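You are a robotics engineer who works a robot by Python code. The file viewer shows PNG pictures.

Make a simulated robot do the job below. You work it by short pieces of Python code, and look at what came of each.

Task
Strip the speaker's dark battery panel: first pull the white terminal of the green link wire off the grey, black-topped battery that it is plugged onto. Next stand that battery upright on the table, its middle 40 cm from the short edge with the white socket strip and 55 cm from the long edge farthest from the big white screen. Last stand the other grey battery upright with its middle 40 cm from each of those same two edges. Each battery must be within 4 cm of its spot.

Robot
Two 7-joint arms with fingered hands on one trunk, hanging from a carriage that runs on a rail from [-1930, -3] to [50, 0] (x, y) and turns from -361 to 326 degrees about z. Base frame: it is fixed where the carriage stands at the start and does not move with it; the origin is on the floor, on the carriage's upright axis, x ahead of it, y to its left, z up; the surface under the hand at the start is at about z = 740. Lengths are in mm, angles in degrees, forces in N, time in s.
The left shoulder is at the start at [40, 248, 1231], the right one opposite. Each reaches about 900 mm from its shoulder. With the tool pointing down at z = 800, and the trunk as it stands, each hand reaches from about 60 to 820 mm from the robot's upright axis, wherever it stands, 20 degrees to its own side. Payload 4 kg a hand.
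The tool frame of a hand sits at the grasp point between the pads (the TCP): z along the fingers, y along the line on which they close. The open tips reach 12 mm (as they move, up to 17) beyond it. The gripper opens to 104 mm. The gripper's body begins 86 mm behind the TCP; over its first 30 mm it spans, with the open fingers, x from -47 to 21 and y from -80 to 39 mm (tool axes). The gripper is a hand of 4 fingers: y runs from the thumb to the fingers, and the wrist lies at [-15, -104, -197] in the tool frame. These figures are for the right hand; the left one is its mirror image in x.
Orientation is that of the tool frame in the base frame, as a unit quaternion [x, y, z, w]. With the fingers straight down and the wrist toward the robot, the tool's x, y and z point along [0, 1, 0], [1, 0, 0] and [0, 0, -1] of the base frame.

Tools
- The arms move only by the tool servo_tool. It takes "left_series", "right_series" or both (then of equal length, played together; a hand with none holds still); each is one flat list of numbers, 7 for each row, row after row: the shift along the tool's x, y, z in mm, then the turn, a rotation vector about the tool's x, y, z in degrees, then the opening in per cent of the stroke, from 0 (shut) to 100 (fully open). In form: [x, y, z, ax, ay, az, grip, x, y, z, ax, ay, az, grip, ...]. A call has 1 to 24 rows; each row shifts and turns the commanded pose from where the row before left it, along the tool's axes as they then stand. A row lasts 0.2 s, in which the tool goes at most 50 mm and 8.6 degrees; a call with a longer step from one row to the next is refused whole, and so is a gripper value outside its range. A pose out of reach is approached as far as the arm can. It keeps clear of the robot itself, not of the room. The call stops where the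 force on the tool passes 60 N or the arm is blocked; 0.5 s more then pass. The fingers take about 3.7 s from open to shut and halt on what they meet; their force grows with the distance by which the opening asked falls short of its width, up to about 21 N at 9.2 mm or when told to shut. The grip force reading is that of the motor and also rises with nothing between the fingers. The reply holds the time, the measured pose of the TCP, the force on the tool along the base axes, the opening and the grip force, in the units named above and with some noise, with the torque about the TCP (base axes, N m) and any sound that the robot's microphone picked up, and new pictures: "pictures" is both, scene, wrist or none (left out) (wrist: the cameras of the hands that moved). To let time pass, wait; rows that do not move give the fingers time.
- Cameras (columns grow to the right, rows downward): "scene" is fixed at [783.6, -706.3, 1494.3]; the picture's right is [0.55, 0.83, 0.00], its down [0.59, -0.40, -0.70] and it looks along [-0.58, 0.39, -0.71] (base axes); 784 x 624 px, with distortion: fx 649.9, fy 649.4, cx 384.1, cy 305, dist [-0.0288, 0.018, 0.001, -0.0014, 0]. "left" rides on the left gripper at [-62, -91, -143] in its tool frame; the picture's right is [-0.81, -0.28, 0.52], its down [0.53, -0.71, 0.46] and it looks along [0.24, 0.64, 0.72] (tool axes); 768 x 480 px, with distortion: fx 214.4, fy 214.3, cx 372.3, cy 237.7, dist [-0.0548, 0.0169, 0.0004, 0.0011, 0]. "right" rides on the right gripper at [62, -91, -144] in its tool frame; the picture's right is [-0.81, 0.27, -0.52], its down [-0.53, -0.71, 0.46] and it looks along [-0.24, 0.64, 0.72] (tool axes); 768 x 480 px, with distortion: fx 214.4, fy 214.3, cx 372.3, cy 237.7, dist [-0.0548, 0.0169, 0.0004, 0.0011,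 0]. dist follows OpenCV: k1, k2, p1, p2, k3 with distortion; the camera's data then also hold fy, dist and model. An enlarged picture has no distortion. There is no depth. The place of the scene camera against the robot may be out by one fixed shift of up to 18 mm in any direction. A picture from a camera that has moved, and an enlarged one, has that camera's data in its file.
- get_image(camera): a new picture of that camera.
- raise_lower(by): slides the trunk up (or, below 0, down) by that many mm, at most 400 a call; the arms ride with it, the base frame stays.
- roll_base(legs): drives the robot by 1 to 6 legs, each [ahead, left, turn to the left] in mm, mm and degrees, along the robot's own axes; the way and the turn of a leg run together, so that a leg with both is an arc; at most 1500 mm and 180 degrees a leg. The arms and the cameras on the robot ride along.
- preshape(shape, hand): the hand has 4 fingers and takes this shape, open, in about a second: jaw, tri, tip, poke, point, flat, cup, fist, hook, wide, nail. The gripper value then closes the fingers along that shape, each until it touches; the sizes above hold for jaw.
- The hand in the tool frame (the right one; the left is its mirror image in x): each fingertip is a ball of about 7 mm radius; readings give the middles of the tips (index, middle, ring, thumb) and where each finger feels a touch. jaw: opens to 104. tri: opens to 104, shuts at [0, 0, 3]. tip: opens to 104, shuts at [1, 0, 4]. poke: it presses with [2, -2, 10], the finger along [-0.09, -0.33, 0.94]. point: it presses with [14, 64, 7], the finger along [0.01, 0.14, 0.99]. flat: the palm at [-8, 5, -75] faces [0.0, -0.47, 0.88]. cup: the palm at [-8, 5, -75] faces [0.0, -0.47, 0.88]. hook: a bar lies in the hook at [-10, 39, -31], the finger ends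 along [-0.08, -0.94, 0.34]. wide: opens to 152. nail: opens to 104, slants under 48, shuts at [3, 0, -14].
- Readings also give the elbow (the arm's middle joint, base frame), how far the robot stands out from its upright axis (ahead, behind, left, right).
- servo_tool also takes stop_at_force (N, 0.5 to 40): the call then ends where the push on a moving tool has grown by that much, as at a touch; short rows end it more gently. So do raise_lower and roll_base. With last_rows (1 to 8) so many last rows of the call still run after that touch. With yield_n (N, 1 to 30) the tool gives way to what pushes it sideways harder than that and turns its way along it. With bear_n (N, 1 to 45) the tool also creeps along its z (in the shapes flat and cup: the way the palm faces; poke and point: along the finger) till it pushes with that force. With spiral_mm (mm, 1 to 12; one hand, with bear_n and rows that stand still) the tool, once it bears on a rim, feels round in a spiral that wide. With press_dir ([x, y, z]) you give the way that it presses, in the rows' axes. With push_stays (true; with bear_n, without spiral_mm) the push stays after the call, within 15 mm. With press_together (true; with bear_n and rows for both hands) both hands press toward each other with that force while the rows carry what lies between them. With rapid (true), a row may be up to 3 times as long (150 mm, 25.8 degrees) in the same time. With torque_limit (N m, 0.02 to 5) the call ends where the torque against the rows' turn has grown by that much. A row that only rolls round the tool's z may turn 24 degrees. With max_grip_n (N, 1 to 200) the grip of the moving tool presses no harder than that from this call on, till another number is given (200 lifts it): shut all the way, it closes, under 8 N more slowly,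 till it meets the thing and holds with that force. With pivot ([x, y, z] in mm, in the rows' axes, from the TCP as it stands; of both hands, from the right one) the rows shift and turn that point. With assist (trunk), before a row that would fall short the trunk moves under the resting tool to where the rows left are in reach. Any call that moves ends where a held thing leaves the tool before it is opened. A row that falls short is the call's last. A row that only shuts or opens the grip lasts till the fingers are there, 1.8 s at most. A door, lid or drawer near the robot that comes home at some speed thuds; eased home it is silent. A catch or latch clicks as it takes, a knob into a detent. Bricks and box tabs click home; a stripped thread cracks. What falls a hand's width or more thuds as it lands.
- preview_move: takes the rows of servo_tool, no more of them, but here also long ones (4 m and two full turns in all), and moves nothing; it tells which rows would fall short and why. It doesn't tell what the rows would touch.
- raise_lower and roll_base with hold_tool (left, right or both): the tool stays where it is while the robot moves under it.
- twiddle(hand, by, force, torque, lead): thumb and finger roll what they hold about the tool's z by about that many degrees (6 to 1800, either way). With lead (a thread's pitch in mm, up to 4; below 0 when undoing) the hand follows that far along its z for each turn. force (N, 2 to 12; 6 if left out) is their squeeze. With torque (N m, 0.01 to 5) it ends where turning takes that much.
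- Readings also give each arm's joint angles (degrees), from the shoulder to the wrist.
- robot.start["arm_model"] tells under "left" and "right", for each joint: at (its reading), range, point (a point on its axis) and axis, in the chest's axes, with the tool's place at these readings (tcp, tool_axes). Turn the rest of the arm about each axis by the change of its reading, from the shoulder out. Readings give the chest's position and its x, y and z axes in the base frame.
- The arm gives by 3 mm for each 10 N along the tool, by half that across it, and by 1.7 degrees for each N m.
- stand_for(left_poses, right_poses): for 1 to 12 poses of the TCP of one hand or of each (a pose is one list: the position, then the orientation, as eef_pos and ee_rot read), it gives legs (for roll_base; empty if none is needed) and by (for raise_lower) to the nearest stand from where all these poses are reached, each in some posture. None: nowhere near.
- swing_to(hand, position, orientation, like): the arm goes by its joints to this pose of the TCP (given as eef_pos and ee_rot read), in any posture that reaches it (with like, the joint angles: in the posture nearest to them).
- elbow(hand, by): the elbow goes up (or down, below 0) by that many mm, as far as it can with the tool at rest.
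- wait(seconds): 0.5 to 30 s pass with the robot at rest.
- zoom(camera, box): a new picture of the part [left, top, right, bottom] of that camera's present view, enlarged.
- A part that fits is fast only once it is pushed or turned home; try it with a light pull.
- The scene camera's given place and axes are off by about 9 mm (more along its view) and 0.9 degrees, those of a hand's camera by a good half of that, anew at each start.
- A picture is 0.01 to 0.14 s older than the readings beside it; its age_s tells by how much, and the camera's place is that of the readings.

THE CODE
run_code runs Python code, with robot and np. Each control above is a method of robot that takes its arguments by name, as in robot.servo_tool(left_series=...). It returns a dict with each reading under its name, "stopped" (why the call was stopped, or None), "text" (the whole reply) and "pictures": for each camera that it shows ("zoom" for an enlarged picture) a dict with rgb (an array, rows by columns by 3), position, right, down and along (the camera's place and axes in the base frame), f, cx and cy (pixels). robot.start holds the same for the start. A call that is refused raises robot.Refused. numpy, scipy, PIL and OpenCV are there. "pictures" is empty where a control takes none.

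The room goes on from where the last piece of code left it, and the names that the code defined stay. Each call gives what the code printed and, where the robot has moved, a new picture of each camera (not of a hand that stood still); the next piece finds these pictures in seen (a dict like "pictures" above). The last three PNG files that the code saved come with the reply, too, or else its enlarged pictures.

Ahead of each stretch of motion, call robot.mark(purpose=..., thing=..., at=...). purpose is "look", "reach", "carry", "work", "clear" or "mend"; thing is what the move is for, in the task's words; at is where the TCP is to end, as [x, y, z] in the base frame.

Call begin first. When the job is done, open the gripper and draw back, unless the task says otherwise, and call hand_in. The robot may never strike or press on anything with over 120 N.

Request:
begin()

```text
The code runs in /workdir/runs/start0.
time_s: 0.0
left_eef_pos: [456.5, -47.0, 1021.9]
left_ee_rot: [0.707, 0.707, 0.001, 0.0]
left_ft_force: [0.7, 0.5, -0.5]
left_moment: [0.0, 0.0, 0.02]
left_grip_width: 103.9
left_grasp_force: 0.0
left_shape: jaw
left_fingertips: [[-5.6, 58.3, 2.3], [10.8, 59.0, 4.0], [28.6, 59.4, -0.2], [0.0, -58.6, 1.8]]
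left_joint angles: [30.2, -8.9, -43.6, 114.0, -12.2, -114.7, 38.0]
left_elbow: [219.0, 179.4, 968.4]
right_eef_pos: [364.5, -505.0, 1035.1]
right_ee_rot: [0.706, 0.708, -0.001, 0.001]
right_ft_force: [0.6, 0.6, 0.5]
right_moment: [0.0, -0.01, -0.01]
right_grip_width: 103.9
right_grasp_force: 0.0
right_shape: jaw
right_fingertips: [[6.5, 57.4, 3.2], [-10.2, 59.1, 3.7], [-27.6, 58.8, -0.1], [0.1, -59.3, 2.9]]
right_joint angles: [-33.8, 50.3, 56.1, 128.7, 68.6, -83.4, 3.8]
right_elbow: [-49.9, -513.3, 1066.6]
trunk travel left (down, up): [-353.0, 410.0]
robot x, y, heading: [-2.0, 2.4, -0.0]
stands out: [533.0, 125.0, 313.0, 595.0]
chest position: [0.1, 0.5, 1229.9]
chest axes: [[1.0, 0.0, 0.0], [0.0, 1.0, 0.0], [0.0, 0.0, 1.0]]
at 0 s; pictures: scene, right, left
```

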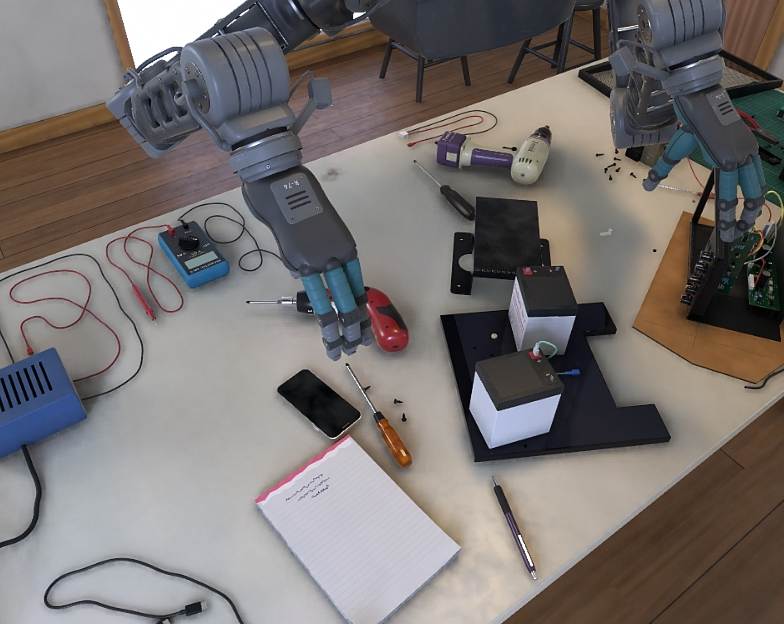

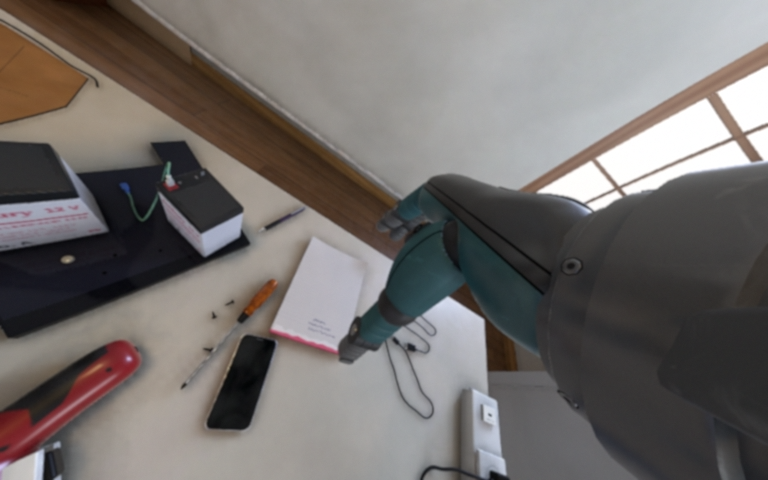

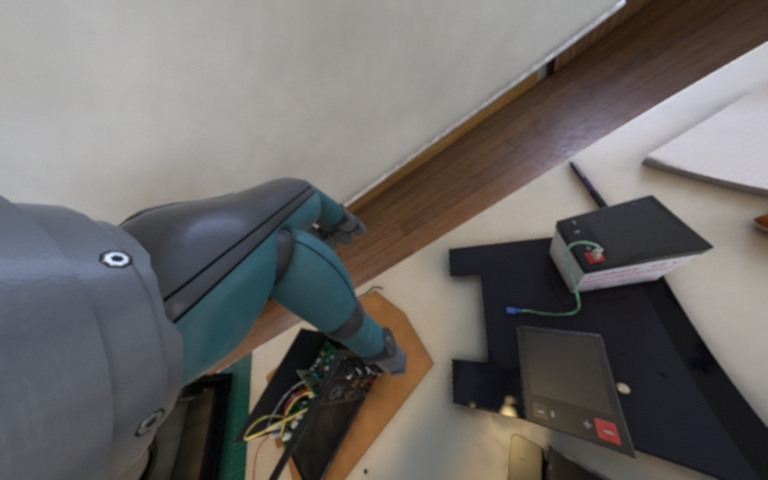

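```python
import numpy as np, cv2
from PIL import Image
s=robot.start
print(s.keys())
print(s['arm_model'])
for k,v in s['pictures'].items():
    print(k,{a:(b if a!='rgb' else b.shape) for a,b in v.items()})
z=robot.zoom(camera='scene',box=[440,250,680,470])
print(z['text'])
z2=robot.zoom(camera='right',box=[380,260,600,480])
z3=robot.zoom(camera='left',box=[490,180,730,340])
```

```text
dict_keys(['stopped', 'text', 'time_s', 'left_eef_pos', 'left_ee_rot', 'left_ft_force', 'left_moment', 'left_grip_width', 'left_grasp_force', 'left_shape', 'left_fingertips', 'left_joint angles', 'left_elbow', 'right_eef_pos', 'right_ee_rot', 'right_ft_force', 'right_moment', 'right_grip_width', 'right_grasp_force', 'right_shape', 'right_fingertips', 'right_joint angles', 'right_elbow', 'trunk travel left (down, up)', 'robot x, y, heading', 'stands out', 'chest position', 'chest axes', 'pictures', 'arm_model'])
{'left': {'at': [30.24, -8.87, -43.61, 114.02, -12.21, -114.73, 38.02], 'range': [[-66.0, 170.0], [-23.0, 147.0], [-147.0, 147.0], [2.0, 144.0], [-164.0, 164.0], [-115.0, 115.0], [-172.0, 172.0]], 'point': [[40.0, 176.5, 0.0], [40.0, 248.3, 0.0], [88.4, 233.3, -83.1], [219.0, 177.3, -262.9], [276.2, 101.4, -195.2], [352.6, -32.4, -12.5], [385.7, -32.3, -56.4]], 'axis': [[0.0, -1.0, 0.0], [0.8639, 0.0, 0.5036], [-0.4976, 0.1542, 0.8536], [-0.6522, -0.7153, -0.2509], [-0.3198, 0.5597, -0.7645], [-0.492, -0.7876, -0.3709], [-0.6017, -0.0002, 0.7987]], 'slides': [False, False, False, False, False, False, False], 'tcp': [457.0, -47.3, -209.7], 'tool_axes': [[0.0, 1.0, 0.0003], [1.0, 0.0, -0.0002], [-0.0002, 0.0003, -1.0]]}, 'right': {'at': [-33.76, 50.32, 56.07, 128.65, 68.61, -83.36, 3.78], 'range': [[-66.0, 170.0], [-23.0, 147.0], [-147.0, 147.0], [2.0, 144.0], [-164.0, 164.0], [-115.0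, 115.0], [-172.0, 172.0]], 'point': [[40.0, -176.5, 0.0], [40.0, -248.3, 0.0], [5.4, -323.2, -51.7], [-50.0, -514.3, -165.5], [54.1, -535.4, -117.3], [260.0, -519.4, 3.2], [293.0, -519.4, -40.8]], 'axis': [[0.0, -1.0, 0.0], [-0.8314, 0.0, 0.5557], [-0.3549, -0.7696, -0.5309], [-0.4511, -0.3564, 0.8182], [0.8611, 0.0669, 0.5039], [0.0538, -0.9977, 0.0407], [0.6016, -0.0001, -0.7988]], 'slides': [False, False, False, False, False, False, False], 'tcp': [364.3, -504.5, -194.1], 'tool_axes': [[-0.0011, 1.0, -0.001], [1.0, 0.0011, -0.0002], [-0.0002, -0.001, -1.0]]}}
scene {'position': array([ 783.6, -706.3, 1494.3]), 'right': array([0.5544, 0.8322, 0.    ]), 'down': array([ 0.5934, -0.3953, -0.7011]), 'along': array([-0.5835,  0.3887, -0.713 ]), 'f': 649.9, 'cx': 384.1, 'cy': 305.0, 'fy': 649.4, 'dist': array([-0.0288,  0.018 ,  0.001 , -0.0014,  0.    ]), 'model': 'radial', 'age_s': 0.119, 'rgb': (624, 784, 3)}
right {'position': array([ 272.7, -442.1, 1179.3]), 'right': array([ 0.276 , -0.8094,  0.5184]), 'down': array([-0.7128, -0.5342, -0.4546]), 'along': array([ 0.6448, -0.2441, -0.7244]), 'f': 214.4, 'cx': 372.3, 'cy': 237.7, 'fy': 214.3, 'dist': array([-0.0548,  0.0169,  0.0004,  0.0011,  0.    ]), 'model': 'radial', 'age_s': 0.027, 'rgb': (480, 768, 3)}
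left {'position': array([ 365.8, -110.5, 1163. ]), 'right': array([-0.2765, -0.8098, -0.5174]), 'down': array([-0.712 ,  0.5342, -0.4556]), 'along': array([ 0.6454,  0.2424, -0.7244]), 'f': 214.4, 'cx': 372.3, 'cy': 237.7, 'fy': 214.3, 'dist': array([-0.0548,  0.0169,  0.0004,  0.0011,  0.    ]), 'model': 'radial', 'age_s': 0.041, 'rgb': (480, 768, 3)}
2.84 times; it has an f, cx and cy of its own
at 0 s; pictures: 002_zoom.png, 003_zoom.png, 004_zoom.png
```

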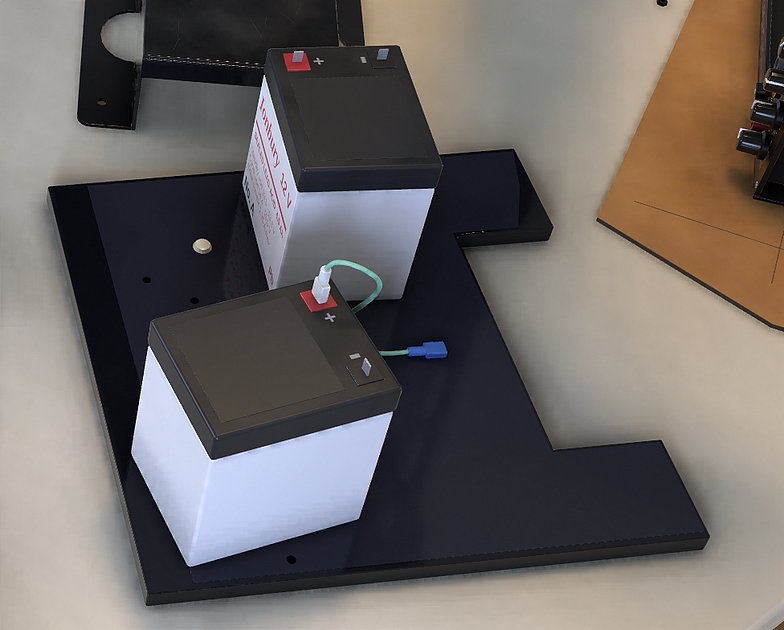

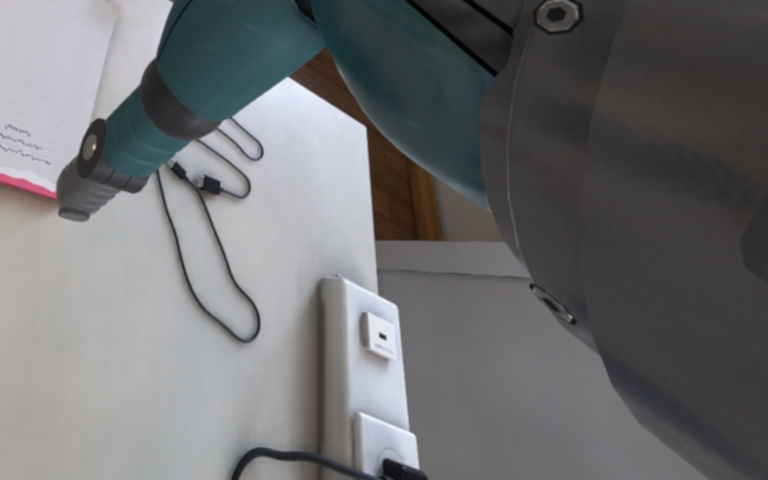

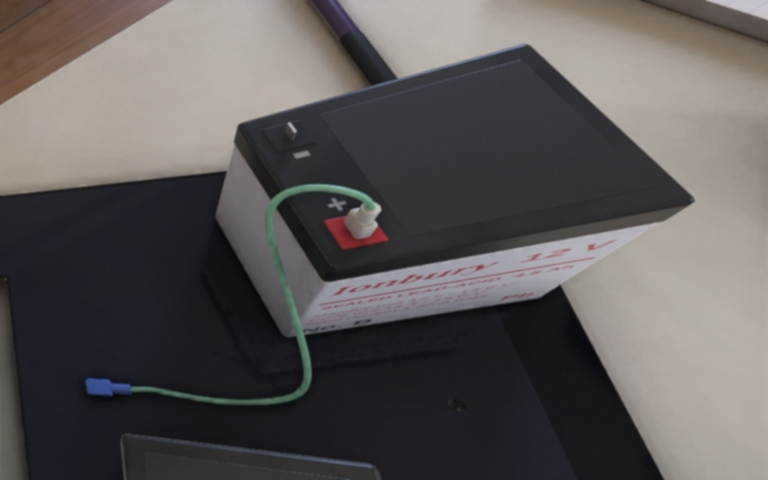

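```python
from scipy.spatial.transform import Rotation as R
def ray(c,u,v):
    f=c['f'];fy=c.get('fy',f)
    K=np.array([[f,0,c['cx']],[0,fy,c['cy']],[0,0,1.]])
    d=c.get('dist',None)
    d=np.zeros(5) if d is None else np.array(d,float)
    p=cv2.undistortPointsIter(np.array([[[u,v]]],float),K,d,None,None,(3,100,1e-9))[0,0]
    r=p[0]*np.array(c['right'])+p[1]*np.array(c['down'])+np.array(c['along'])
    return np.array(c['position'],float),r/np.linalg.norm(r)
def onz(c,u,v,z):
    o,r=ray(c,u,v); return o+r*(z-o[2])/r[2]
def proj(c,P):
    P=np.atleast_2d(P).astype(float)-c['position']
    Q=np.stack([P@c['right'],P@c['down'],P@c['along']],1)
    f=c['f'];fy=c.get('fy',f)
    K=np.array([[f,0,c['cx']],[0,fy,c['cy']],[0,0,1.]])
    d=c.get('dist',None)
    d=np.zeros(5) if d is None else np.array(d,float)
    return cv2.projectPoints(Q,np.zeros(3),np.zeros(3),K,d)[0][:,0]
def tri(*obs):
    A=np.zeros((3,3));b=np.zeros(3);rs=[]
    for c,u,v in obs:
        o,r=ray(c,u,v);M=np.eye(3)-np.outer(r,r);A+=M;b+=M@o;rs.append((o,M))
    P=np.linalg.solve(A,b)
    return P.round(1),[round(float(np.linalg.norm(M@(P-o))),1) for o,M in rs]
np.set_printoptions(suppress=True,precision=3,linewidth=160)
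S0,R0,L0=[s['pictures'][k] for k in('scene','right','left')]
ZS=z['pictures']['zoom'];ZR=z2['pictures']['zoom'];ZL=z3['pictures']['zoom']
print({a:b for a,b in ZS.items() if a!='rgb'})
for n,c,pts in[('scene far',S0,[(0,273),(200,200),(400,131),(600,61)]),('scene near',S0,[(502,624),(640,510),(784,395)]),('right',R0,[(485,320),(487,380),(20,10),(200,150),(380,255)]),('left',L0,[(768,40),(570,158),(400,262),(260,345)])]:
    for p in pts: print(n,p,onz(c,*p,740))
a=robot.zoom(camera='right',box=[0,0,768,480])
b=robot.zoom(camera='left',box=[450,0,768,200])
c=robot.zoom(camera='scene',box=[0,0,400,300])
```

```text
{'position': array([ 783.6, -706.3, 1494.3]), 'right': array([0.554, 0.832, 0.   ]), 'down': array([ 0.593, -0.395, -0.701]), 'along': array([-0.584,  0.389, -0.713]), 'f': 1845.5, 'cx': -111.2, 'cy': 157.7, 'age_s': 0.119}
scene far (0, 273) [-265.147 -802.146  740.   ]
scene far (200, 200) [-269.994 -433.641  740.   ]
scene far (400, 131) [-265.017   34.794  740.   ]
scene far (600, 61) [-266.227  672.235  740.   ]
scene near (502, 624) [ 649.047 -460.17   740.   ]
scene near (640, 510) [ 642.442 -227.929  740.   ]
scene near (784, 395) [638.776  85.641 740.   ]
right (485, 320) [  633.848 -1065.59    740.   ]
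right (487, 380) [  453.623 -1060.461   740.   ]
right (20, 10) [653.54  211.116 740.   ]
right (200, 150) [ 599.534 -141.566  740.   ]
right (380, 255) [ 626.012 -629.245  740.   ]
left (768, 40) [ 636.047 -678.711  740.   ]
left (570, 158) [ 631.912 -410.148  740.   ]
left (400, 262) [631.138 -10.993 740.   ]
left (260, 345) [632.329 482.273 740.   ]
at 0 s; pictures: 005_zoom.png, 006_zoom.png, 007_zoom.png
```

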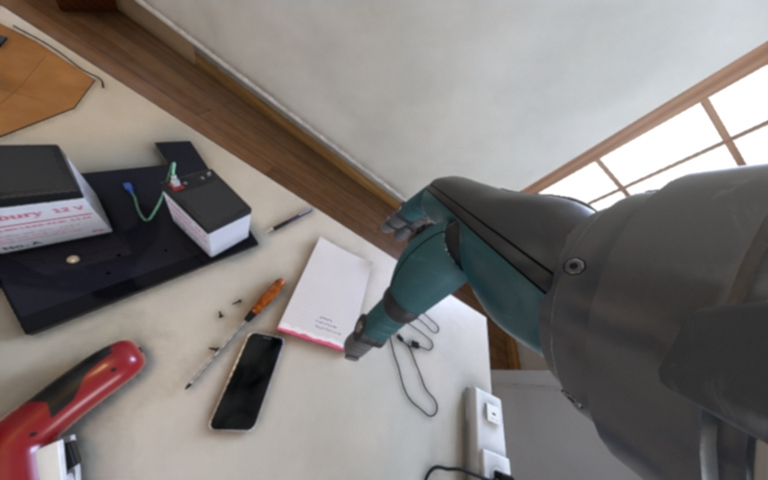

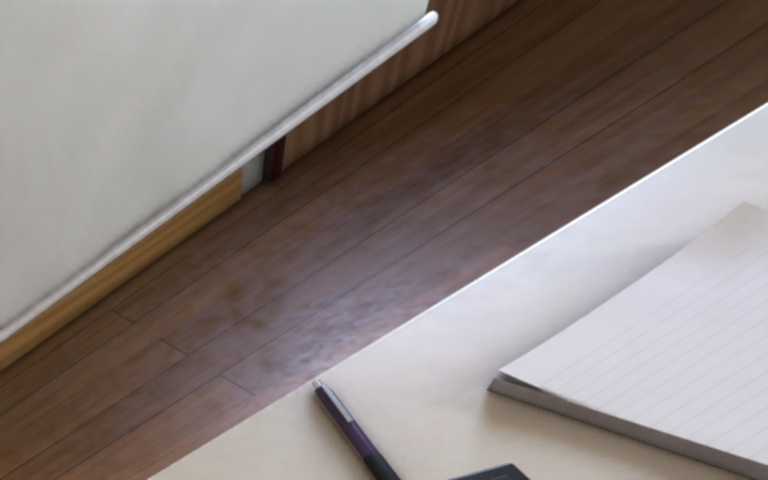

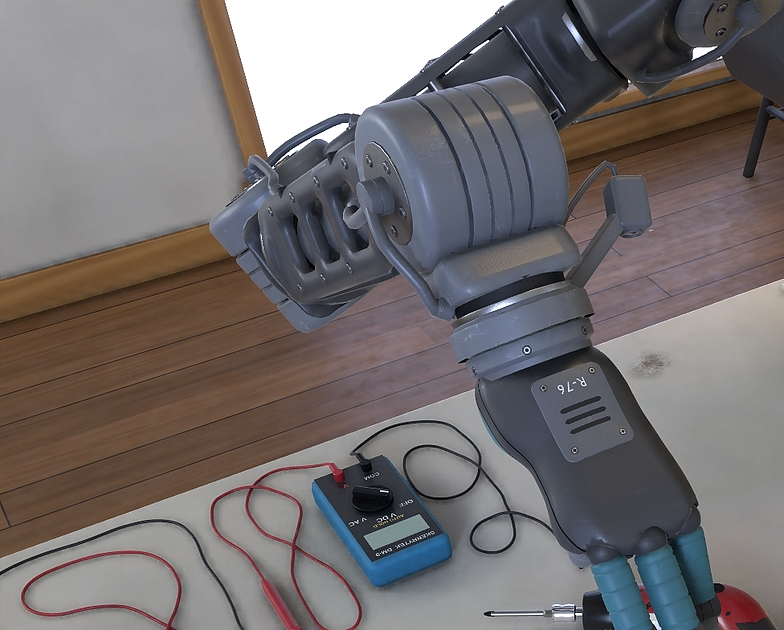

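```python
def ortho(c,x0,x1,y0,y1,zz=740,sc=1.0):
    xs=np.arange(x1,x0,-1/sc);ys=np.arange(y1,y0,-1/sc)
    X,Y=np.meshgrid(xs,ys,indexing='ij')
    P=np.stack([X.ravel(),Y.ravel(),np.full(X.size,zz)],1)
    uv=proj(c,P).reshape(X.shape+(2,)).astype(np.float32)
    dep=((P-c['position'])@c['along']).reshape(X.shape)
    uv[dep<1]=-10
    im=cv2.remap(np.ascontiguousarray(c['rgb']),uv[...,0],uv[...,1],cv2.INTER_CUBIC)
    for x in range(int(np.ceil(x0/100))*100,x1,100):
        r=int((x1-x)*sc);cv2.line(im,(0,r),(im.shape[1],r),(255,255,0),1);cv2.putText(im,str(x),(2,r-2),0,.4,(255,0,0),1)
    for y in range(int(np.ceil(y0/100))*100,y1,100):
        r=int((y1-y)*sc);cv2.line(im,(r,0),(r,im.shape[0]),(255,255,0),1);cv2.putText(im,str(y),(r+2,12),0,.4,(255,0,0),1)
    return im
Image.fromarray(ortho(S0,-320,700,-1100,200,sc=0.8)).save('o1.png')
ZS2=robot.zoom(camera='scene',box=[500,320,590,392])['pictures']['zoom']
Image.fromarray(ZS2['rgb']).save('a.png')
ZR2=robot.zoom(camera='right',box=[100,150,270,265])['pictures']['zoom']
Image.fromarray(ZR2['rgb']).save('b.png')
```

```text
at 0 s; pictures: o1.png, a.png, b.png
```

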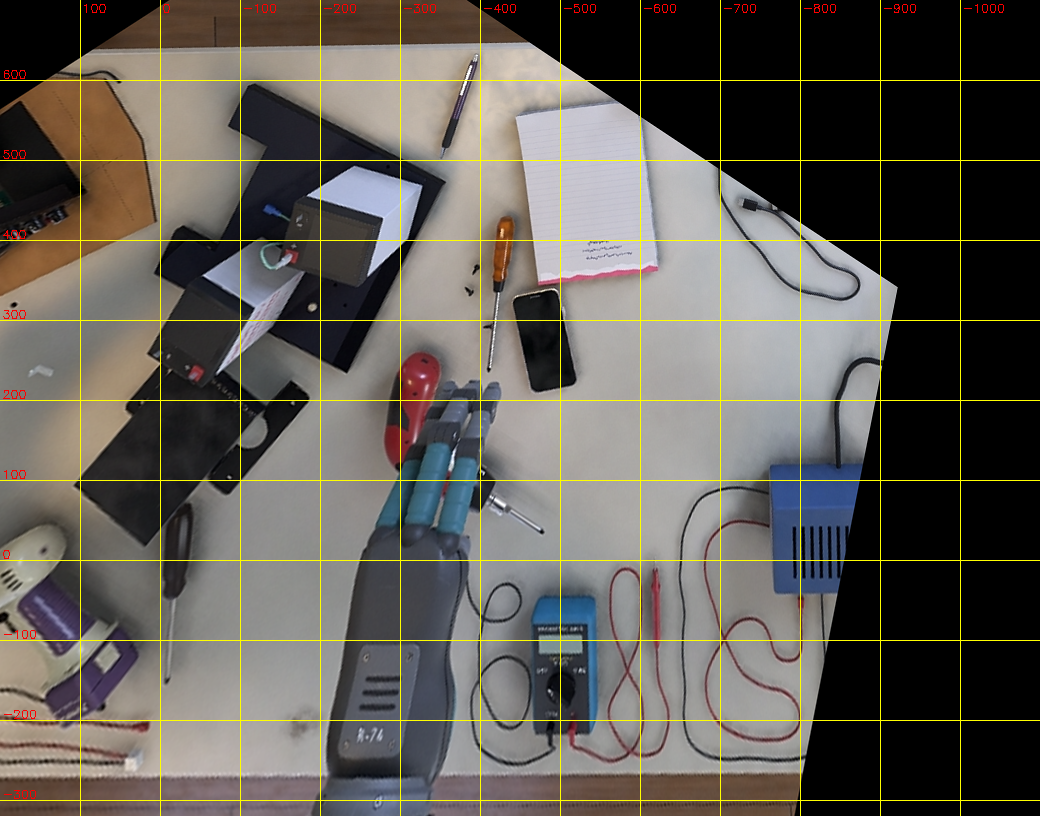

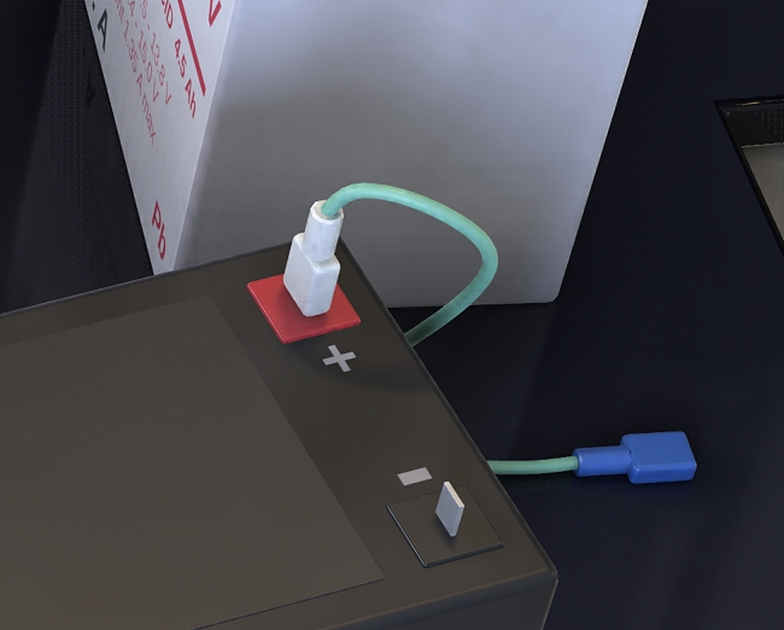

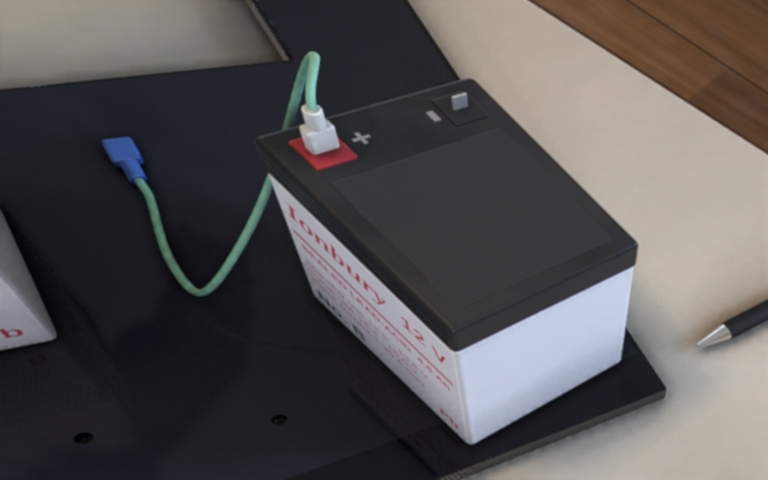

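```python
def Z(cam,box,name=None):
    c=robot.zoom(camera=cam,box=box)['pictures']['zoom']
    if name: Image.fromarray(c['rgb']).save(name)
    return c
F={}
F['B_mm']=[(ZS,150,320),(ZL,693,201),(ZR2,451,333)]
F['B_plus']=[(ZS2,338,236),(ZL,329,273),(ZR2,256,139)]
F['B_minus']=[(ZS2,558,572),(ZL,238,125),(ZR2,471,79)]
F['B_pm']=[(ZS,212,432),(ZL,528,44),(ZR2,638,243)]
F['red_a']=[(ZS2,247,285),(ZL,388,239),(ZR2,317,169)]
F['red_b']=[(ZS2,283,341),(ZR2,357,156)]
F['red_c']=[(ZS2,360,320),(ZL,324,220)]
F['red_d']=[(ZL,343,249),(ZR2,289,141)]
F['tab']=[(ZS2,455,495),(ZL,292,127),(ZR2,460,95)]
F['plus']=[(ZS2,339,358),(ZL,337,204),(ZR2,361,138)]
F['minus']=[(ZS2,415,476),(ZL,302,155),(ZR2,433,116)]
F['blue']=[(ZS2,690,448),(ZL,86,385),(ZR2,117,139)]
F['ttop']=[(ZS2,327,209),(ZL,372,207),(ZR2,312,109)]
F['hole']=[(ZS,194,300),(ZR2,84,438)]
F['Bb_mm']=[(ZS,132,453),(ZR2,471,444)]
F['Bb_pm']=[(ZS,189,567),(ZR2,621,360)]
for k,v in F.items(): print(k,*tri(*v))
ZL2=Z('left',[430,300,718,480],'a.png')
ZR3=Z('right',[0,110,320,350],'b.png')
ZS3=Z('scene',[270,250,440,385],'c.png')
```

```text
B_mm [ 401.6 -313.9  850.1] [4.8, 4.7, 1.9]
B_plus [ 427.5 -227.8  848.7] [4.3, 4.9, 2.1]
B_minus [ 493.2 -248.2  850.4] [4.4, 4.6, 1.9]
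B_pm [ 466.8 -333.4  852.5] [4.0, 4.2, 1.3]
red_a [ 428.3 -248.2  851.9] [4.8, 4.9, 2.4]
red_b [ 441.9 -246.8  846.9] [0.8, 0.8]
red_c [ 443.8 -240.6  851. ] [4.3, 4.3]
red_d [ 428.  -236.9  857.8] [1.1, 1.1]
tab [ 478.6 -256.4  859.1] [4.6, 4.9, 2.0]
plus [ 446.7 -246.9  851.8] [4.7, 4.8, 2.2]
minus [ 469.2 -253.4  851.8] [4.7, 4.9, 2.1]
blue [ 444.1 -139.4  752.7] [3.1, 3.5, 2.8]
ttop [ 435.6 -243.9  872.9] [4.7, 4.9, 2.0]
hole [ 345.6 -217.7  741.5] [1.6, 1.6]
Bb_mm [ 404.6 -309.   741.6] [0.3, 0.3]
Bb_pm [ 470.7 -329.1  743.2] [0.2, 0.2]
at 0 s; pictures: a.png, b.png, c.png
```

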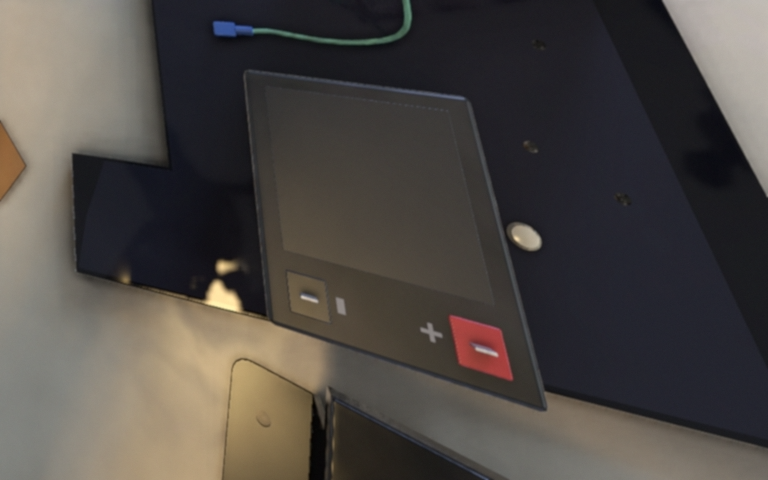

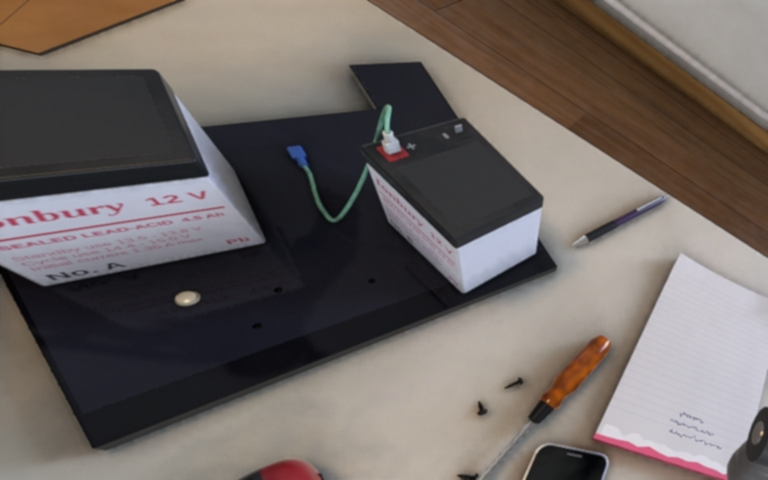

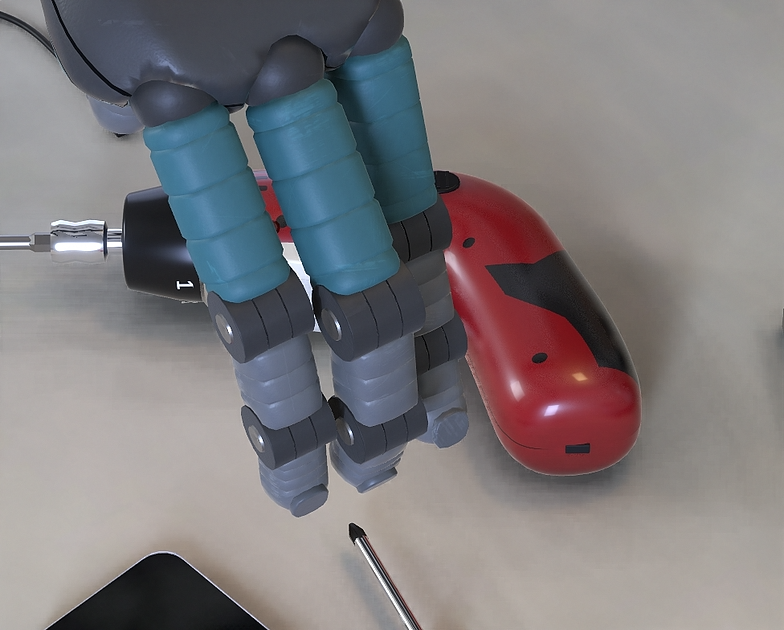

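```python
def pose(r,h): return np.array(r[h+'_eef_pos'],float),R.from_quat(r[h+'_ee_rot'])
def tips(r,h):
    p,Q=pose(r,h); return p+Q.apply(np.array(r[h+'_fingertips']))
def draw(c,P,name,rad=None):
    im=c['rgb'].copy();P=np.atleast_2d(P)
    for p,uv in zip(P,proj(c,P)):
        if np.abs(uv).max()>5000: continue
        rr=3 if rad is None else int(rad*c['f']/max(1,(p-c['position'])@c['along']))
        cv2.circle(im,tuple(int(round(x)) for x in uv),rr,(255,255,0),1)
    Image.fromarray(im).save(name)
ZS4=Z('scene',[630,140,780,260]);draw(ZS4,tips(s,'left'),'a.png',7);print(proj(ZS4,tips(s,'left')))
print(proj(ZS3,tips(s,'right')))
ZL3=Z('left',[270,200,540,390]);draw(ZL3,tips(s,'left'),'b.png',7);print(proj(ZL3,tips(s,'left')))
ZR4=Z('right',[230,190,500,380]);draw(ZR4,tips(s,'right'),'c.png',7);print(proj(ZR4,tips(s,'right')))
```

```text
[[485.976 480.725]
 [530.977 462.845]
 [587.869 422.159]
 [ 92.913 222.315]]
[[393.705 388.897]
 [329.146 429.213]
 [253.777 451.807]
 [ 99.785  85.084]]
[[267.058  70.481]
 [238.     92.521]
 [199.049 109.743]
 [352.056 378.956]]
[[428.586  97.038]
 [460.33  116.124]
 [497.412 134.188]
 [344.133 402.292]]
at 0 s; pictures: a.png, b.png, c.png
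```

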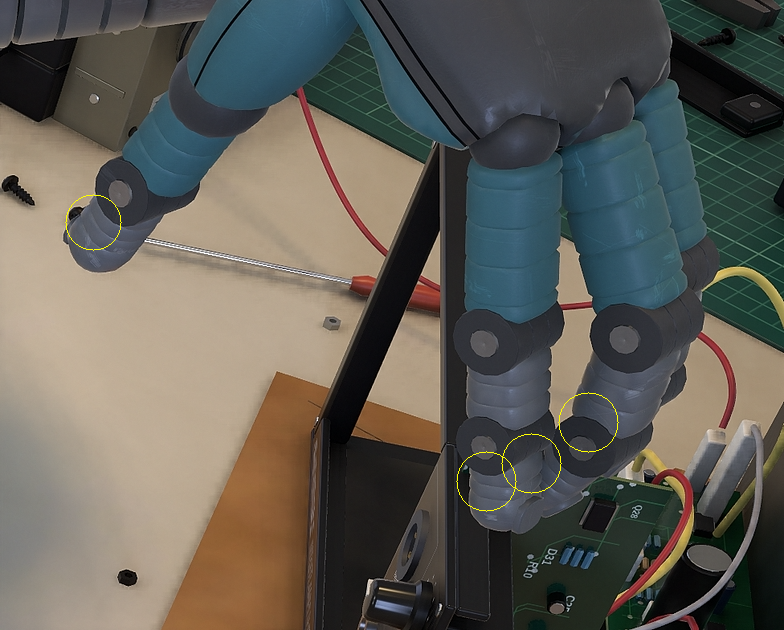

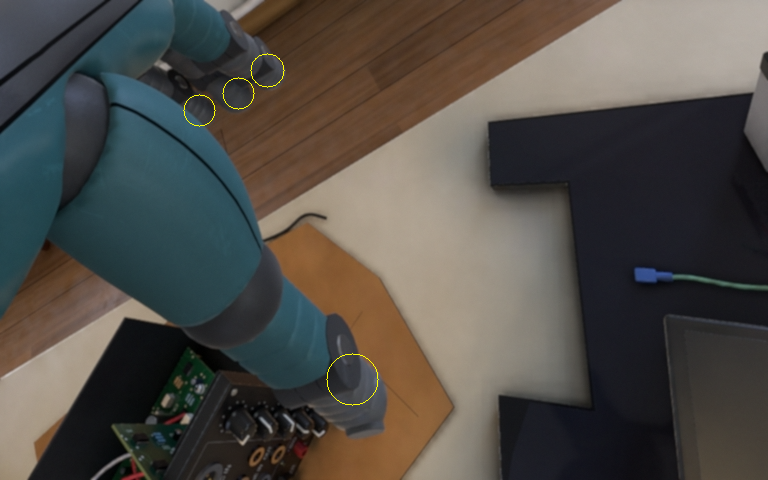

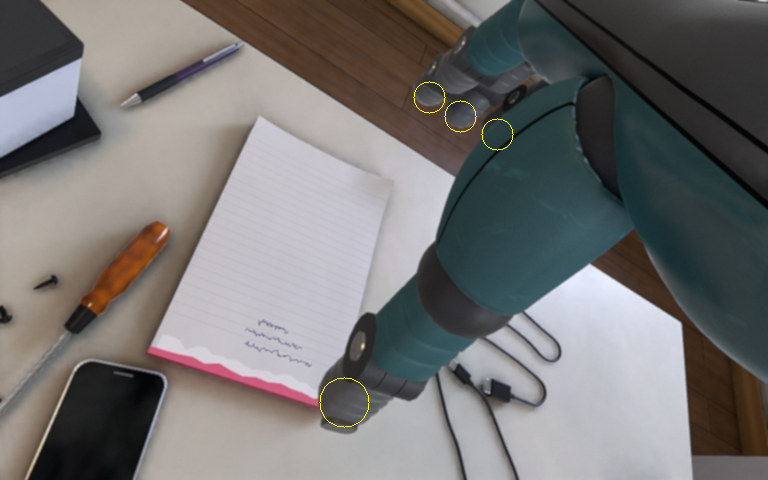

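```python
from scipy.optimize import least_squares
ZLb=b['pictures']['zoom']
for c_ in (S0,ZS,ZS2,ZS3,ZS4): c_['cam']='scene'
for c_ in (L0,ZL,ZL2,ZL3,ZLb): c_['cam']='left'
for c_ in (R0,ZR,ZR2,ZR3,ZR4): c_['cam']='right'
def Z(cam,box,name=None):
    c=robot.zoom(camera=cam,box=[int(x) for x in box])['pictures']['zoom'];c['cam']=cam
    if name: Image.fromarray(c['rgb']).save(name)
    return c
F['hole'].append((ZL2,530,147))
F.update({'p1':[(ZS,48,187),(ZR3,93,446)],'p2':[(ZS,147,594),(ZR2,665,389)],'p3':[(ZS,709,537),(ZR3,419,62),(ZL3,488,121)],
'p4':[(ZS,663,440),(ZR3,349,65),(ZL3,490,186)],'p5':[(ZS,553,449),(ZL3,568,181)],'p6':[(ZS,455,234),(ZL2,170,168)],'p7':[(ZS,553,225),(ZL2,73,153)],'p8':[(ZS,513,149),(ZL2,77,271)],
'A1':[(ZS,270,47),(ZL2,546,410)],'A2':[(ZS,399,45),(ZL2,270,321)],'A3':[(ZS,442,165),(ZL2,245,70),(ZR3,157,69)],'A4':[(ZS,301,168),(ZL2,469,96),(ZR3,205,165)],
'knob':[(ZS,202,245),(ZL2,524,236),(ZR3,187,297)],'hole2':[(ZS,146,280),(ZL2,622,199),(ZR3,256,326)],'card':[(ZS,597,219),(ZL3,454,408),(ZR3,41,53)],
'n1':[(S0,460,548),(ZR4,259,116),(ZLb,498,371)],'n2':[(S0,349,436),(ZR4,148,351)],'pen1':[(S0,492,477),(ZR4,122,105)],'pen2':[(S0,535,578),(ZR4,243,44),(ZLb,316,381)]})
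tr,tl=tips(s,'right'),tips(s,'left')
KN=[(ZS3,438,421,tr[0]),(ZS3,365,465,tr[1]),(ZS3,294,487,tr[2]),(ZS3,115,108,tr[3]),(ZS4,99,245,tl[3]),(ZS4,499,505,tl[0]),
(ZL3,360,408,tl[3]),(ZL3,263,82,tl[0]),(ZL3,240,100,tl[1]),(ZR4,343,405,tr[3]),(ZR4,430,97,tr[0]),(ZR4,461,113,tr[1])]
PL=[['B_mm','B_plus','B_minus','B_pm','A1','A2','A3','A4'],['p%d'%i for i in range(1,9)]+['hole','hole2']]
COR={k:np.zeros(6) for k in('scene','left','right')}
def cor(c,C=None):
    x=(C or COR)[c['cam']];M=np.stack([c['right'],c['down'],c['along']],1)
    M2=M@R.from_rotvec(np.radians(x[3:])).as_matrix()
    d=dict(c);d.update(position=c['position']+M@x[:3],right=M2[:,0],down=M2[:,1],along=M2[:,2]);return d
def camray(c,u,v):
    o,r=ray(c,u,v);M=np.stack([c['right'],c['down'],c['along']],1);return c['cam'],o,M,np.linalg.solve(M,r)
def BA(verbose=True):
    names=list(F);ob={k:[camray(*o) for o in F[k]] for k in names};kn=[(camray(*o[:3]),o[3]) for o in KN]
    cams=['scene','left','right']
    x0=np.concatenate([COR[k] for k in cams]+[tri(*F[k])[0] for k in names])
    def res(x):
        C={k:(x[6*i:6*i+3],R.from_rotvec(np.radians(x[6*i+3:6*i+6])).as_matrix()) for i,k in enumerate(cams)}
        P=dict(zip(names,x[18:].reshape(-1,3)));out=[]
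        def e(o,p):
            cam,pos,M,r=o;t,Q=C[cam];d=M@Q@r;w=p-pos-M@t;return w-d*(w@d)
        for k in names:
            for o in ob[k]: out.append(e(o,P[k])/(0.2+0.0006*np.linalg.norm(P[k]-o[1])))
        for o,p in kn: out.append(e(o,p)/1.5)
        for g in PL:
            zz=np.array([P[k][2] for k in g]);out.append((zz-zz.mean())/0.5)
        out.append(x[:18]/np.array([10,10,12,.6,.6,.6]+[3,3,4,.35,.35,.35]*2))
        return np.concatenate(out)
    r=least_squares(res,x0,loss='soft_l1',f_scale=2)
    for i,k in enumerate(cams): COR[k]=r.x[6*i:6*i+6]
    P=dict(zip(names,r.x[18:].reshape(-1,3)))
    print(COR,r.cost)
    if verbose:
        for k in names: print(k,P[k].round(1),tri(*[(cor(c),u,v) for c,u,v in F[k]])[1])
    return P
P=BA()
```

```text
{'scene': array([-16.439,  -1.176,   7.345,   0.438,   0.923,   0.354]), 'left': array([-1.256, -4.032,  3.741, -0.14 ,  0.267,  0.362]), 'right': array([-0.417,  0.353, -1.852,  0.006,  0.321,  0.084])} 50.43592145407317
B_mm [ 400.  -314.2  854.6] [0.2, 0.4, 0.2]
B_plus [ 426.  -228.8  854.1] [0.1, 0.6, 0.7]
B_minus [ 490.8 -249.3  854.9] [0.2, 0.1, 0.2]
B_pm [ 464.9 -333.8  855.6] [1.1, 1.0, 0.6]
red_a [ 426.7 -249.1  856.7] [0.3, 0.2, 0.4]
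red_b [ 438.  -252.1  856.4] [0.2, 0.2]
red_c [ 441.8 -240.4  856.9] [0.0, 0.0]
red_d [ 430.2 -236.7  856.9] [0.1, 0.1]
tab [ 476.2 -257.4  863.6] [0.2, 0.2, 0.1]
plus [ 444.8 -247.9  856.6] [0.2, 0.2, 0.2]
minus [ 467.  -254.4  856.5] [0.2, 0.3, 0.2]
blue [ 443.1 -141.3  759.3] [0.2, 0.4, 0.2]
ttop [ 433.9 -244.9  877.3] [0.2, 0.2, 0.2]
hole [ 344.4 -223.3  754.7] [0.1, 0.2, 0.2]
Bb_mm [ 401.4 -313.5  755. ] [0.2, 0.2]
Bb_pm [ 465.9 -333.4  755.7] [0.2, 0.2]
p1 [ 236.1 -234.7  754.7] [0.6, 0.6]
p2 [ 464.6 -356.9  754.4] [0.4, 0.4]
p3 [ 590.5 -120.   754.9] [0.5, 1.3, 1.0]
p4 [541.6 -93.5 754.7] [0.6, 0.3, 0.4]
p5 [ 516.  -142.7  755. ] [0.0, 0.0]
p6 [388.5 -74.9 754.8] [0.0, 0.0]
p7 [414.3 -26.9 754.9] [0.3, 0.3]
p8 [361.    1.7 754.7] [0.1, 0.1]
A1 [ 294.6 -145.   855.1] [0.2, 0.2]
A2 [330.7 -87.1 854.9] [0.0, 0.0]
A3 [ 405.8 -133.9  855. ] [0.3, 0.3, 0.1]
A4 [ 369.6 -193.7  854.4] [1.7, 0.7, 1.9]
knob [ 318.1 -194.7  756.3] [0.2, 0.2, 0.3]
hole2 [ 319.  -234.6  754.8] [0.4, 0.2, 0.4]
card [419.6   7.8 745.2] [0.4, 0.8, 0.8]
n1 [ 550.3 -451.8  761.2] [0.4, 0.5, 0.3]
n2 [ 343.  -473.7  752. ] [0.2, 0.2]
pen1 [ 497.1 -353.9  749.4] [0.7, 0.7]
pen2 [ 623.1 -400.3  749.2] [0.4, 0.6, 0.4]
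at 0 s; pictures: none, as the robot has not moved
```

```python
def onplane(c,u,v,p0,n):
    o,r=ray(c,u,v);return o+r*((p0-o)@n)/(r@n)
pl,Ql=pose(s,'left')
for nm,uv,tx in[('PIP',(483,343),-16),('DIP',(483,446),-15),('MCP',(510,150),-12),('thIP',(120,190),-10),('thMCP',(215,100),0)]:
    p=onplane(cor(ZS4),*uv,pl+Ql.apply([tx,0,0]),Ql.apply([1,0,0]));print(nm,Ql.inv().apply(p-pl))
for zt in(740,744.7):
  print(zt)
  for n,c,pts in[('scene far',S0,[(0,273),(200,200),(400,131),(600,61)]),('scene near',S0,[(502,624),(640,510),(784,395)]),('right',ZR,[(367,125),(371,190),(377,280),(289,77)]),('ZR3',ZR3,[(368,0),(768,258)]),('left',ZLb,[(768,103),(150,478)])]:
    print(n,[onz(cor(c),*p,zt)[:2].round() for p in pts])
ZS5=Z('scene',[584,130,784,400],'a.png')
ZL5=Z('left',[180,280,460,480],'b.png')
ZS6=Z('scene',[90,10,400,370],'c.png')
```

```text
PIP [-16.     43.441 -36.417]
DIP [-15.     52.638 -13.528]
MCP [-12.     29.745 -76.873]
thIP [-10.    -53.628 -20.164]
thMCP [  0.    -44.015 -46.53 ]
740
scene far [array([-279., -788.]), array([-283., -419.]), array([-277.,   54.]), array([-277.,  709.])]
scene near [array([ 637., -461.]), array([ 634., -228.]), array([635.,  89.])]
right [array([  639., -1072.]), array([  540., -1069.]), array([  429., -1068.]), array([ 635., -899.])]
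ZR3 [array([635., -25.]), array([ 635., -558.])]
left [array([ 631., -706.]), array([ 632., -265.])]
744.7
scene far [array([-272., -788.]), array([-276., -421.]), array([-271.,   50.]), array([-271.,  700.])]
scene near [array([ 638., -463.]), array([ 635., -231.]), array([636.,  84.])]
right [array([  635., -1065.]), array([  537., -1063.]), array([  428., -1061.]), array([ 631., -894.])]
ZR3 [array([631., -29.]), array([ 631., -557.])]
left [array([ 629., -699.]), array([ 630., -264.])]
at 0 s; pictures: a.png, b.png, c.png
```

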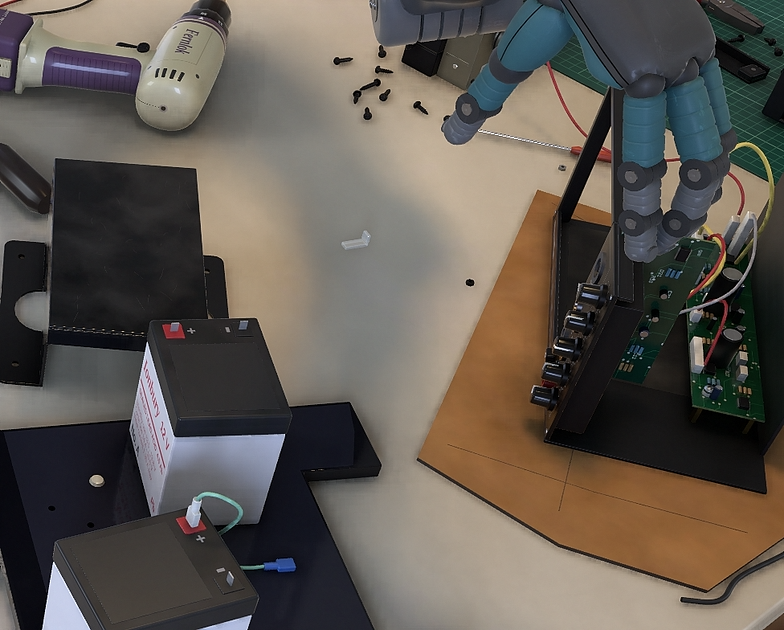

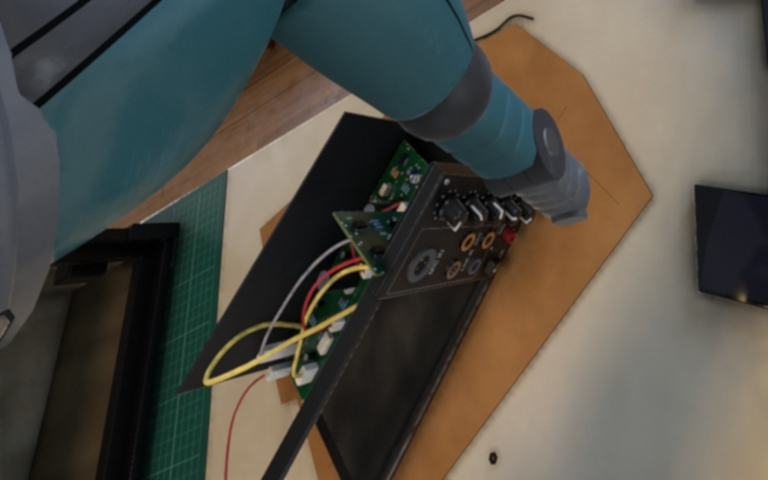

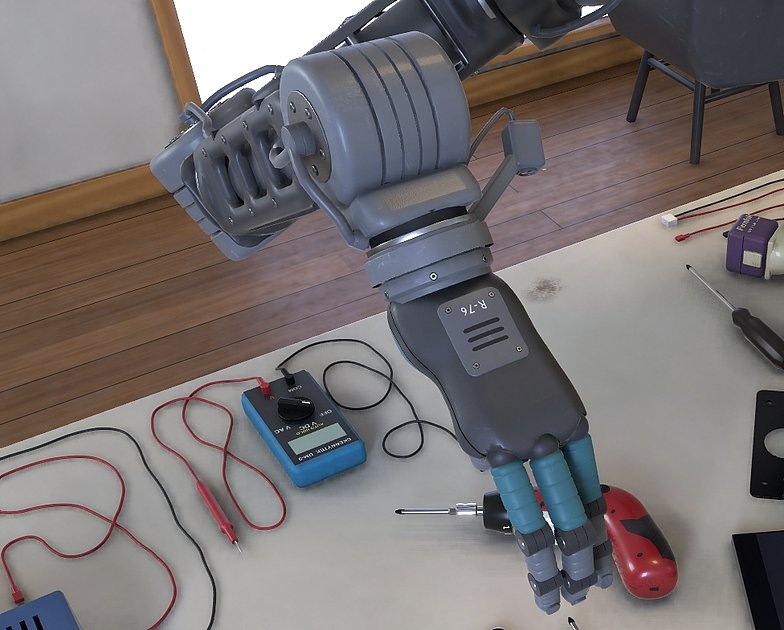

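```python
print('amp',tri((cor(ZS5),612,300),(cor(ZL5),440,165)))
AM=s['arm_model']
def fk(h,q,chest=np.array([0,0,1230.]),cy=0):
    m=AM[h];Rm=np.eye(3);t=np.zeros(3);pts=[]
    for i in range(7):
        p=np.array(m['point'][i]);a=np.array(m['axis'][i]);pts.append(Rm@p+t)
        Q=R.from_rotvec(a*np.radians(q[i]-m['at'][i])).as_matrix()
        t=t+Rm@(p-Q@p);Rm=Rm@Q
    C=R.from_euler('z',cy,degrees=True).as_matrix()
    return C@(Rm@np.array(m['tcp'])+t)+chest,R.from_matrix(C@Rm@np.array(m['tool_axes']).T),np.array(pts)@C.T+chest
def ik(h,p,Q,q0,chest=np.array([0,0,1230.]),cy=0):
    rg=np.array(AM[h]['range']);q0=np.clip(q0,rg[:,0]+.5,rg[:,1]-.5)
    def f(q):
        a,B,_=fk(h,q,chest,cy);return np.r_[a-p,np.degrees((B*Q.inv()).as_rotvec())*3,(q-q0)*0.02]
    r=least_squares(f,q0,bounds=(rg[:,0],rg[:,1]));return r.x,np.linalg.norm(r.fun[:6])
Q0=R.from_matrix(np.array([[0,1,0],[1,0,0],[0,0,-1.]]).T)
def ori(yaw,lean=0,pitch=0):
    # lean>0: wrist leans toward tool +x ; pitch>0: wrist leans toward tool +y
    return R.from_euler('z',yaw,degrees=True)*Q0*R.from_euler('y',-lean,degrees=True)*R.from_euler('x',pitch,degrees=True)
print(ori(0,30).apply([0,0,-100]),ori(0,0,30).apply([0,0,-100]))
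def handsph(h,p,Q,w=70):
    S=[[6,w/2+7,3,8],[-11,w/2+7,4,8],[-28,w/2+7,0,8],[0,-w/2-7,2,8],[6,45,-36,12],[-14,52,-36,12],[-35,45,-38,12],[8,28,-77,16],[-12,28,-77,16],[-32,25,-77,16],
       [0,-w/2-5,-20,11],[0,-42,-47,15],[3,-35,-80,22],[0,-10,-100,24],[-25,-10,-100,22],[-13,-45,-120,34],[-15,-70,-152,42],[-15,-104,-197,55],[62,-91,-144,20],[40,-85,-150,12]]
    S=np.array(S,float)
    if h=='left':S[:,0]*=-1
    return p+Q.apply(S[:,:3]),S[:,3]
def gap(a,b):
    D=np.linalg.norm(a[0][:,None]-b[0][None],axis=2)-a[1][:,None]-b[1][None];i=np.unravel_index(D.argmin(),D.shape);return round(D.min(),1),tuple(map(int,i))
Bc=np.mean([P[k] for k in('B_mm','B_plus','B_minus','B_pm')],0);Ac=np.mean([P['A%d'%i] for i in(1,2,3,4)],0)
yawB=-17.2;uB=np.array([np.sin(np.radians(17.2)),np.cos(np.radians(17.2)),0]);vB=np.array([uB[1],-uB[0],0])
print(Bc,Ac)
T=np.array([434.1,-244.7,867])
for lr,ll in[(-20,15),(-30,10),(-30,20),(-35,15),(-40,10),(-45,0),(-45,10),(-45,20)]:
    pr=Bc+[0,0,-30];Qr=ori(yawB,lr);Ql_=ori(yawB,ll)
    qr,er=ik('right',pr,Qr,np.array(s['right_joint angles']));ql,el=ik('left',T,Ql_,np.array(s['left_joint angles']))
    print(lr,ll,gap(handsph('right',pr,Qr),handsph('left',T,Ql_,20)),qr.round(),round(er,1),fk('right',qr)[2][3].round(),ql.round(),round(el,1),fk('left',ql)[2][3].round())
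```

```text
amp (array([462.9,  86.5, 882.7]), [3.8, 3.8])
[ 0.    50.    86.603] [50.     0.    86.603]
[ 445.431 -281.536  854.792] [ 350.175 -139.913  854.842]
-20 15 (np.float64(6.2), (18, 18)) [-17.  15.   7. 125.  20. -67.  27.] 0.0 [ -21. -336.  922.] [ 21. -17. -52.  86.  -6. -74.  44.] 0.0 [165. 129. 953.]
-30 10 (np.float64(6.9), (18, 18)) [-19.  13.  12. 122.  33. -62.  22.] 0.0 [ -33. -329.  923.] [ 23. -18. -55.  84.  -9. -77.  44.] 0.0 [173. 122. 960.]
-30 20 (np.float64(23.4), (18, 18)) [-19.  13.  12. 122.  33. -62.  22.] 0.0 [ -33. -329.  923.] [ 19. -16. -50.  87.  -4. -71.  43.] 0.0 [156. 136. 947.]
-35 15 (np.float64(23.8), (18, 18)) [-20.  13.  14. 121.  39. -60.  20.] 0.0 [ -37. -326.  923.] [ 21. -17. -52.  86.  -6. -74.  44.] 0.0 [165. 129. 953.]
-40 10 (np.float64(24.3), (18, 18)) [-20.  12.  16. 119.  46. -58.  17.] 0.0 [ -41. -324.  923.] [ 23. -18. -55.  84.  -9. -77.  44.] 0.0 [173. 122. 960.]
-45 0 (np.float64(13.8), (18, 18)) [-20.  11.  18. 117.  53. -56.  14.] 0.0 [ -43. -321.  923.] [ 27. -21. -58.  78. -13. -83.  44.] 0.0 [186. 106. 976.]
-45 10 (np.float64(33.6), (10, 3)) [-20.  11.  18. 117.  53. -56.  14.] 0.0 [ -43. -321.  923.] [ 23. -18. -55.  84.  -9. -77.  44.] 0.0 [173. 122. 960.]
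-45 20 (np.float64(33.3), (10, 3)) [-20.  11.  18. 117.  53. -56.  14.] 0.0 [ -43. -321.  923.] [ 19. -16. -50.  87.  -4. -71.  43.] 0.0 [156. 136. 947.]
at 0 s; pictures: none, as the robot has not moved
```

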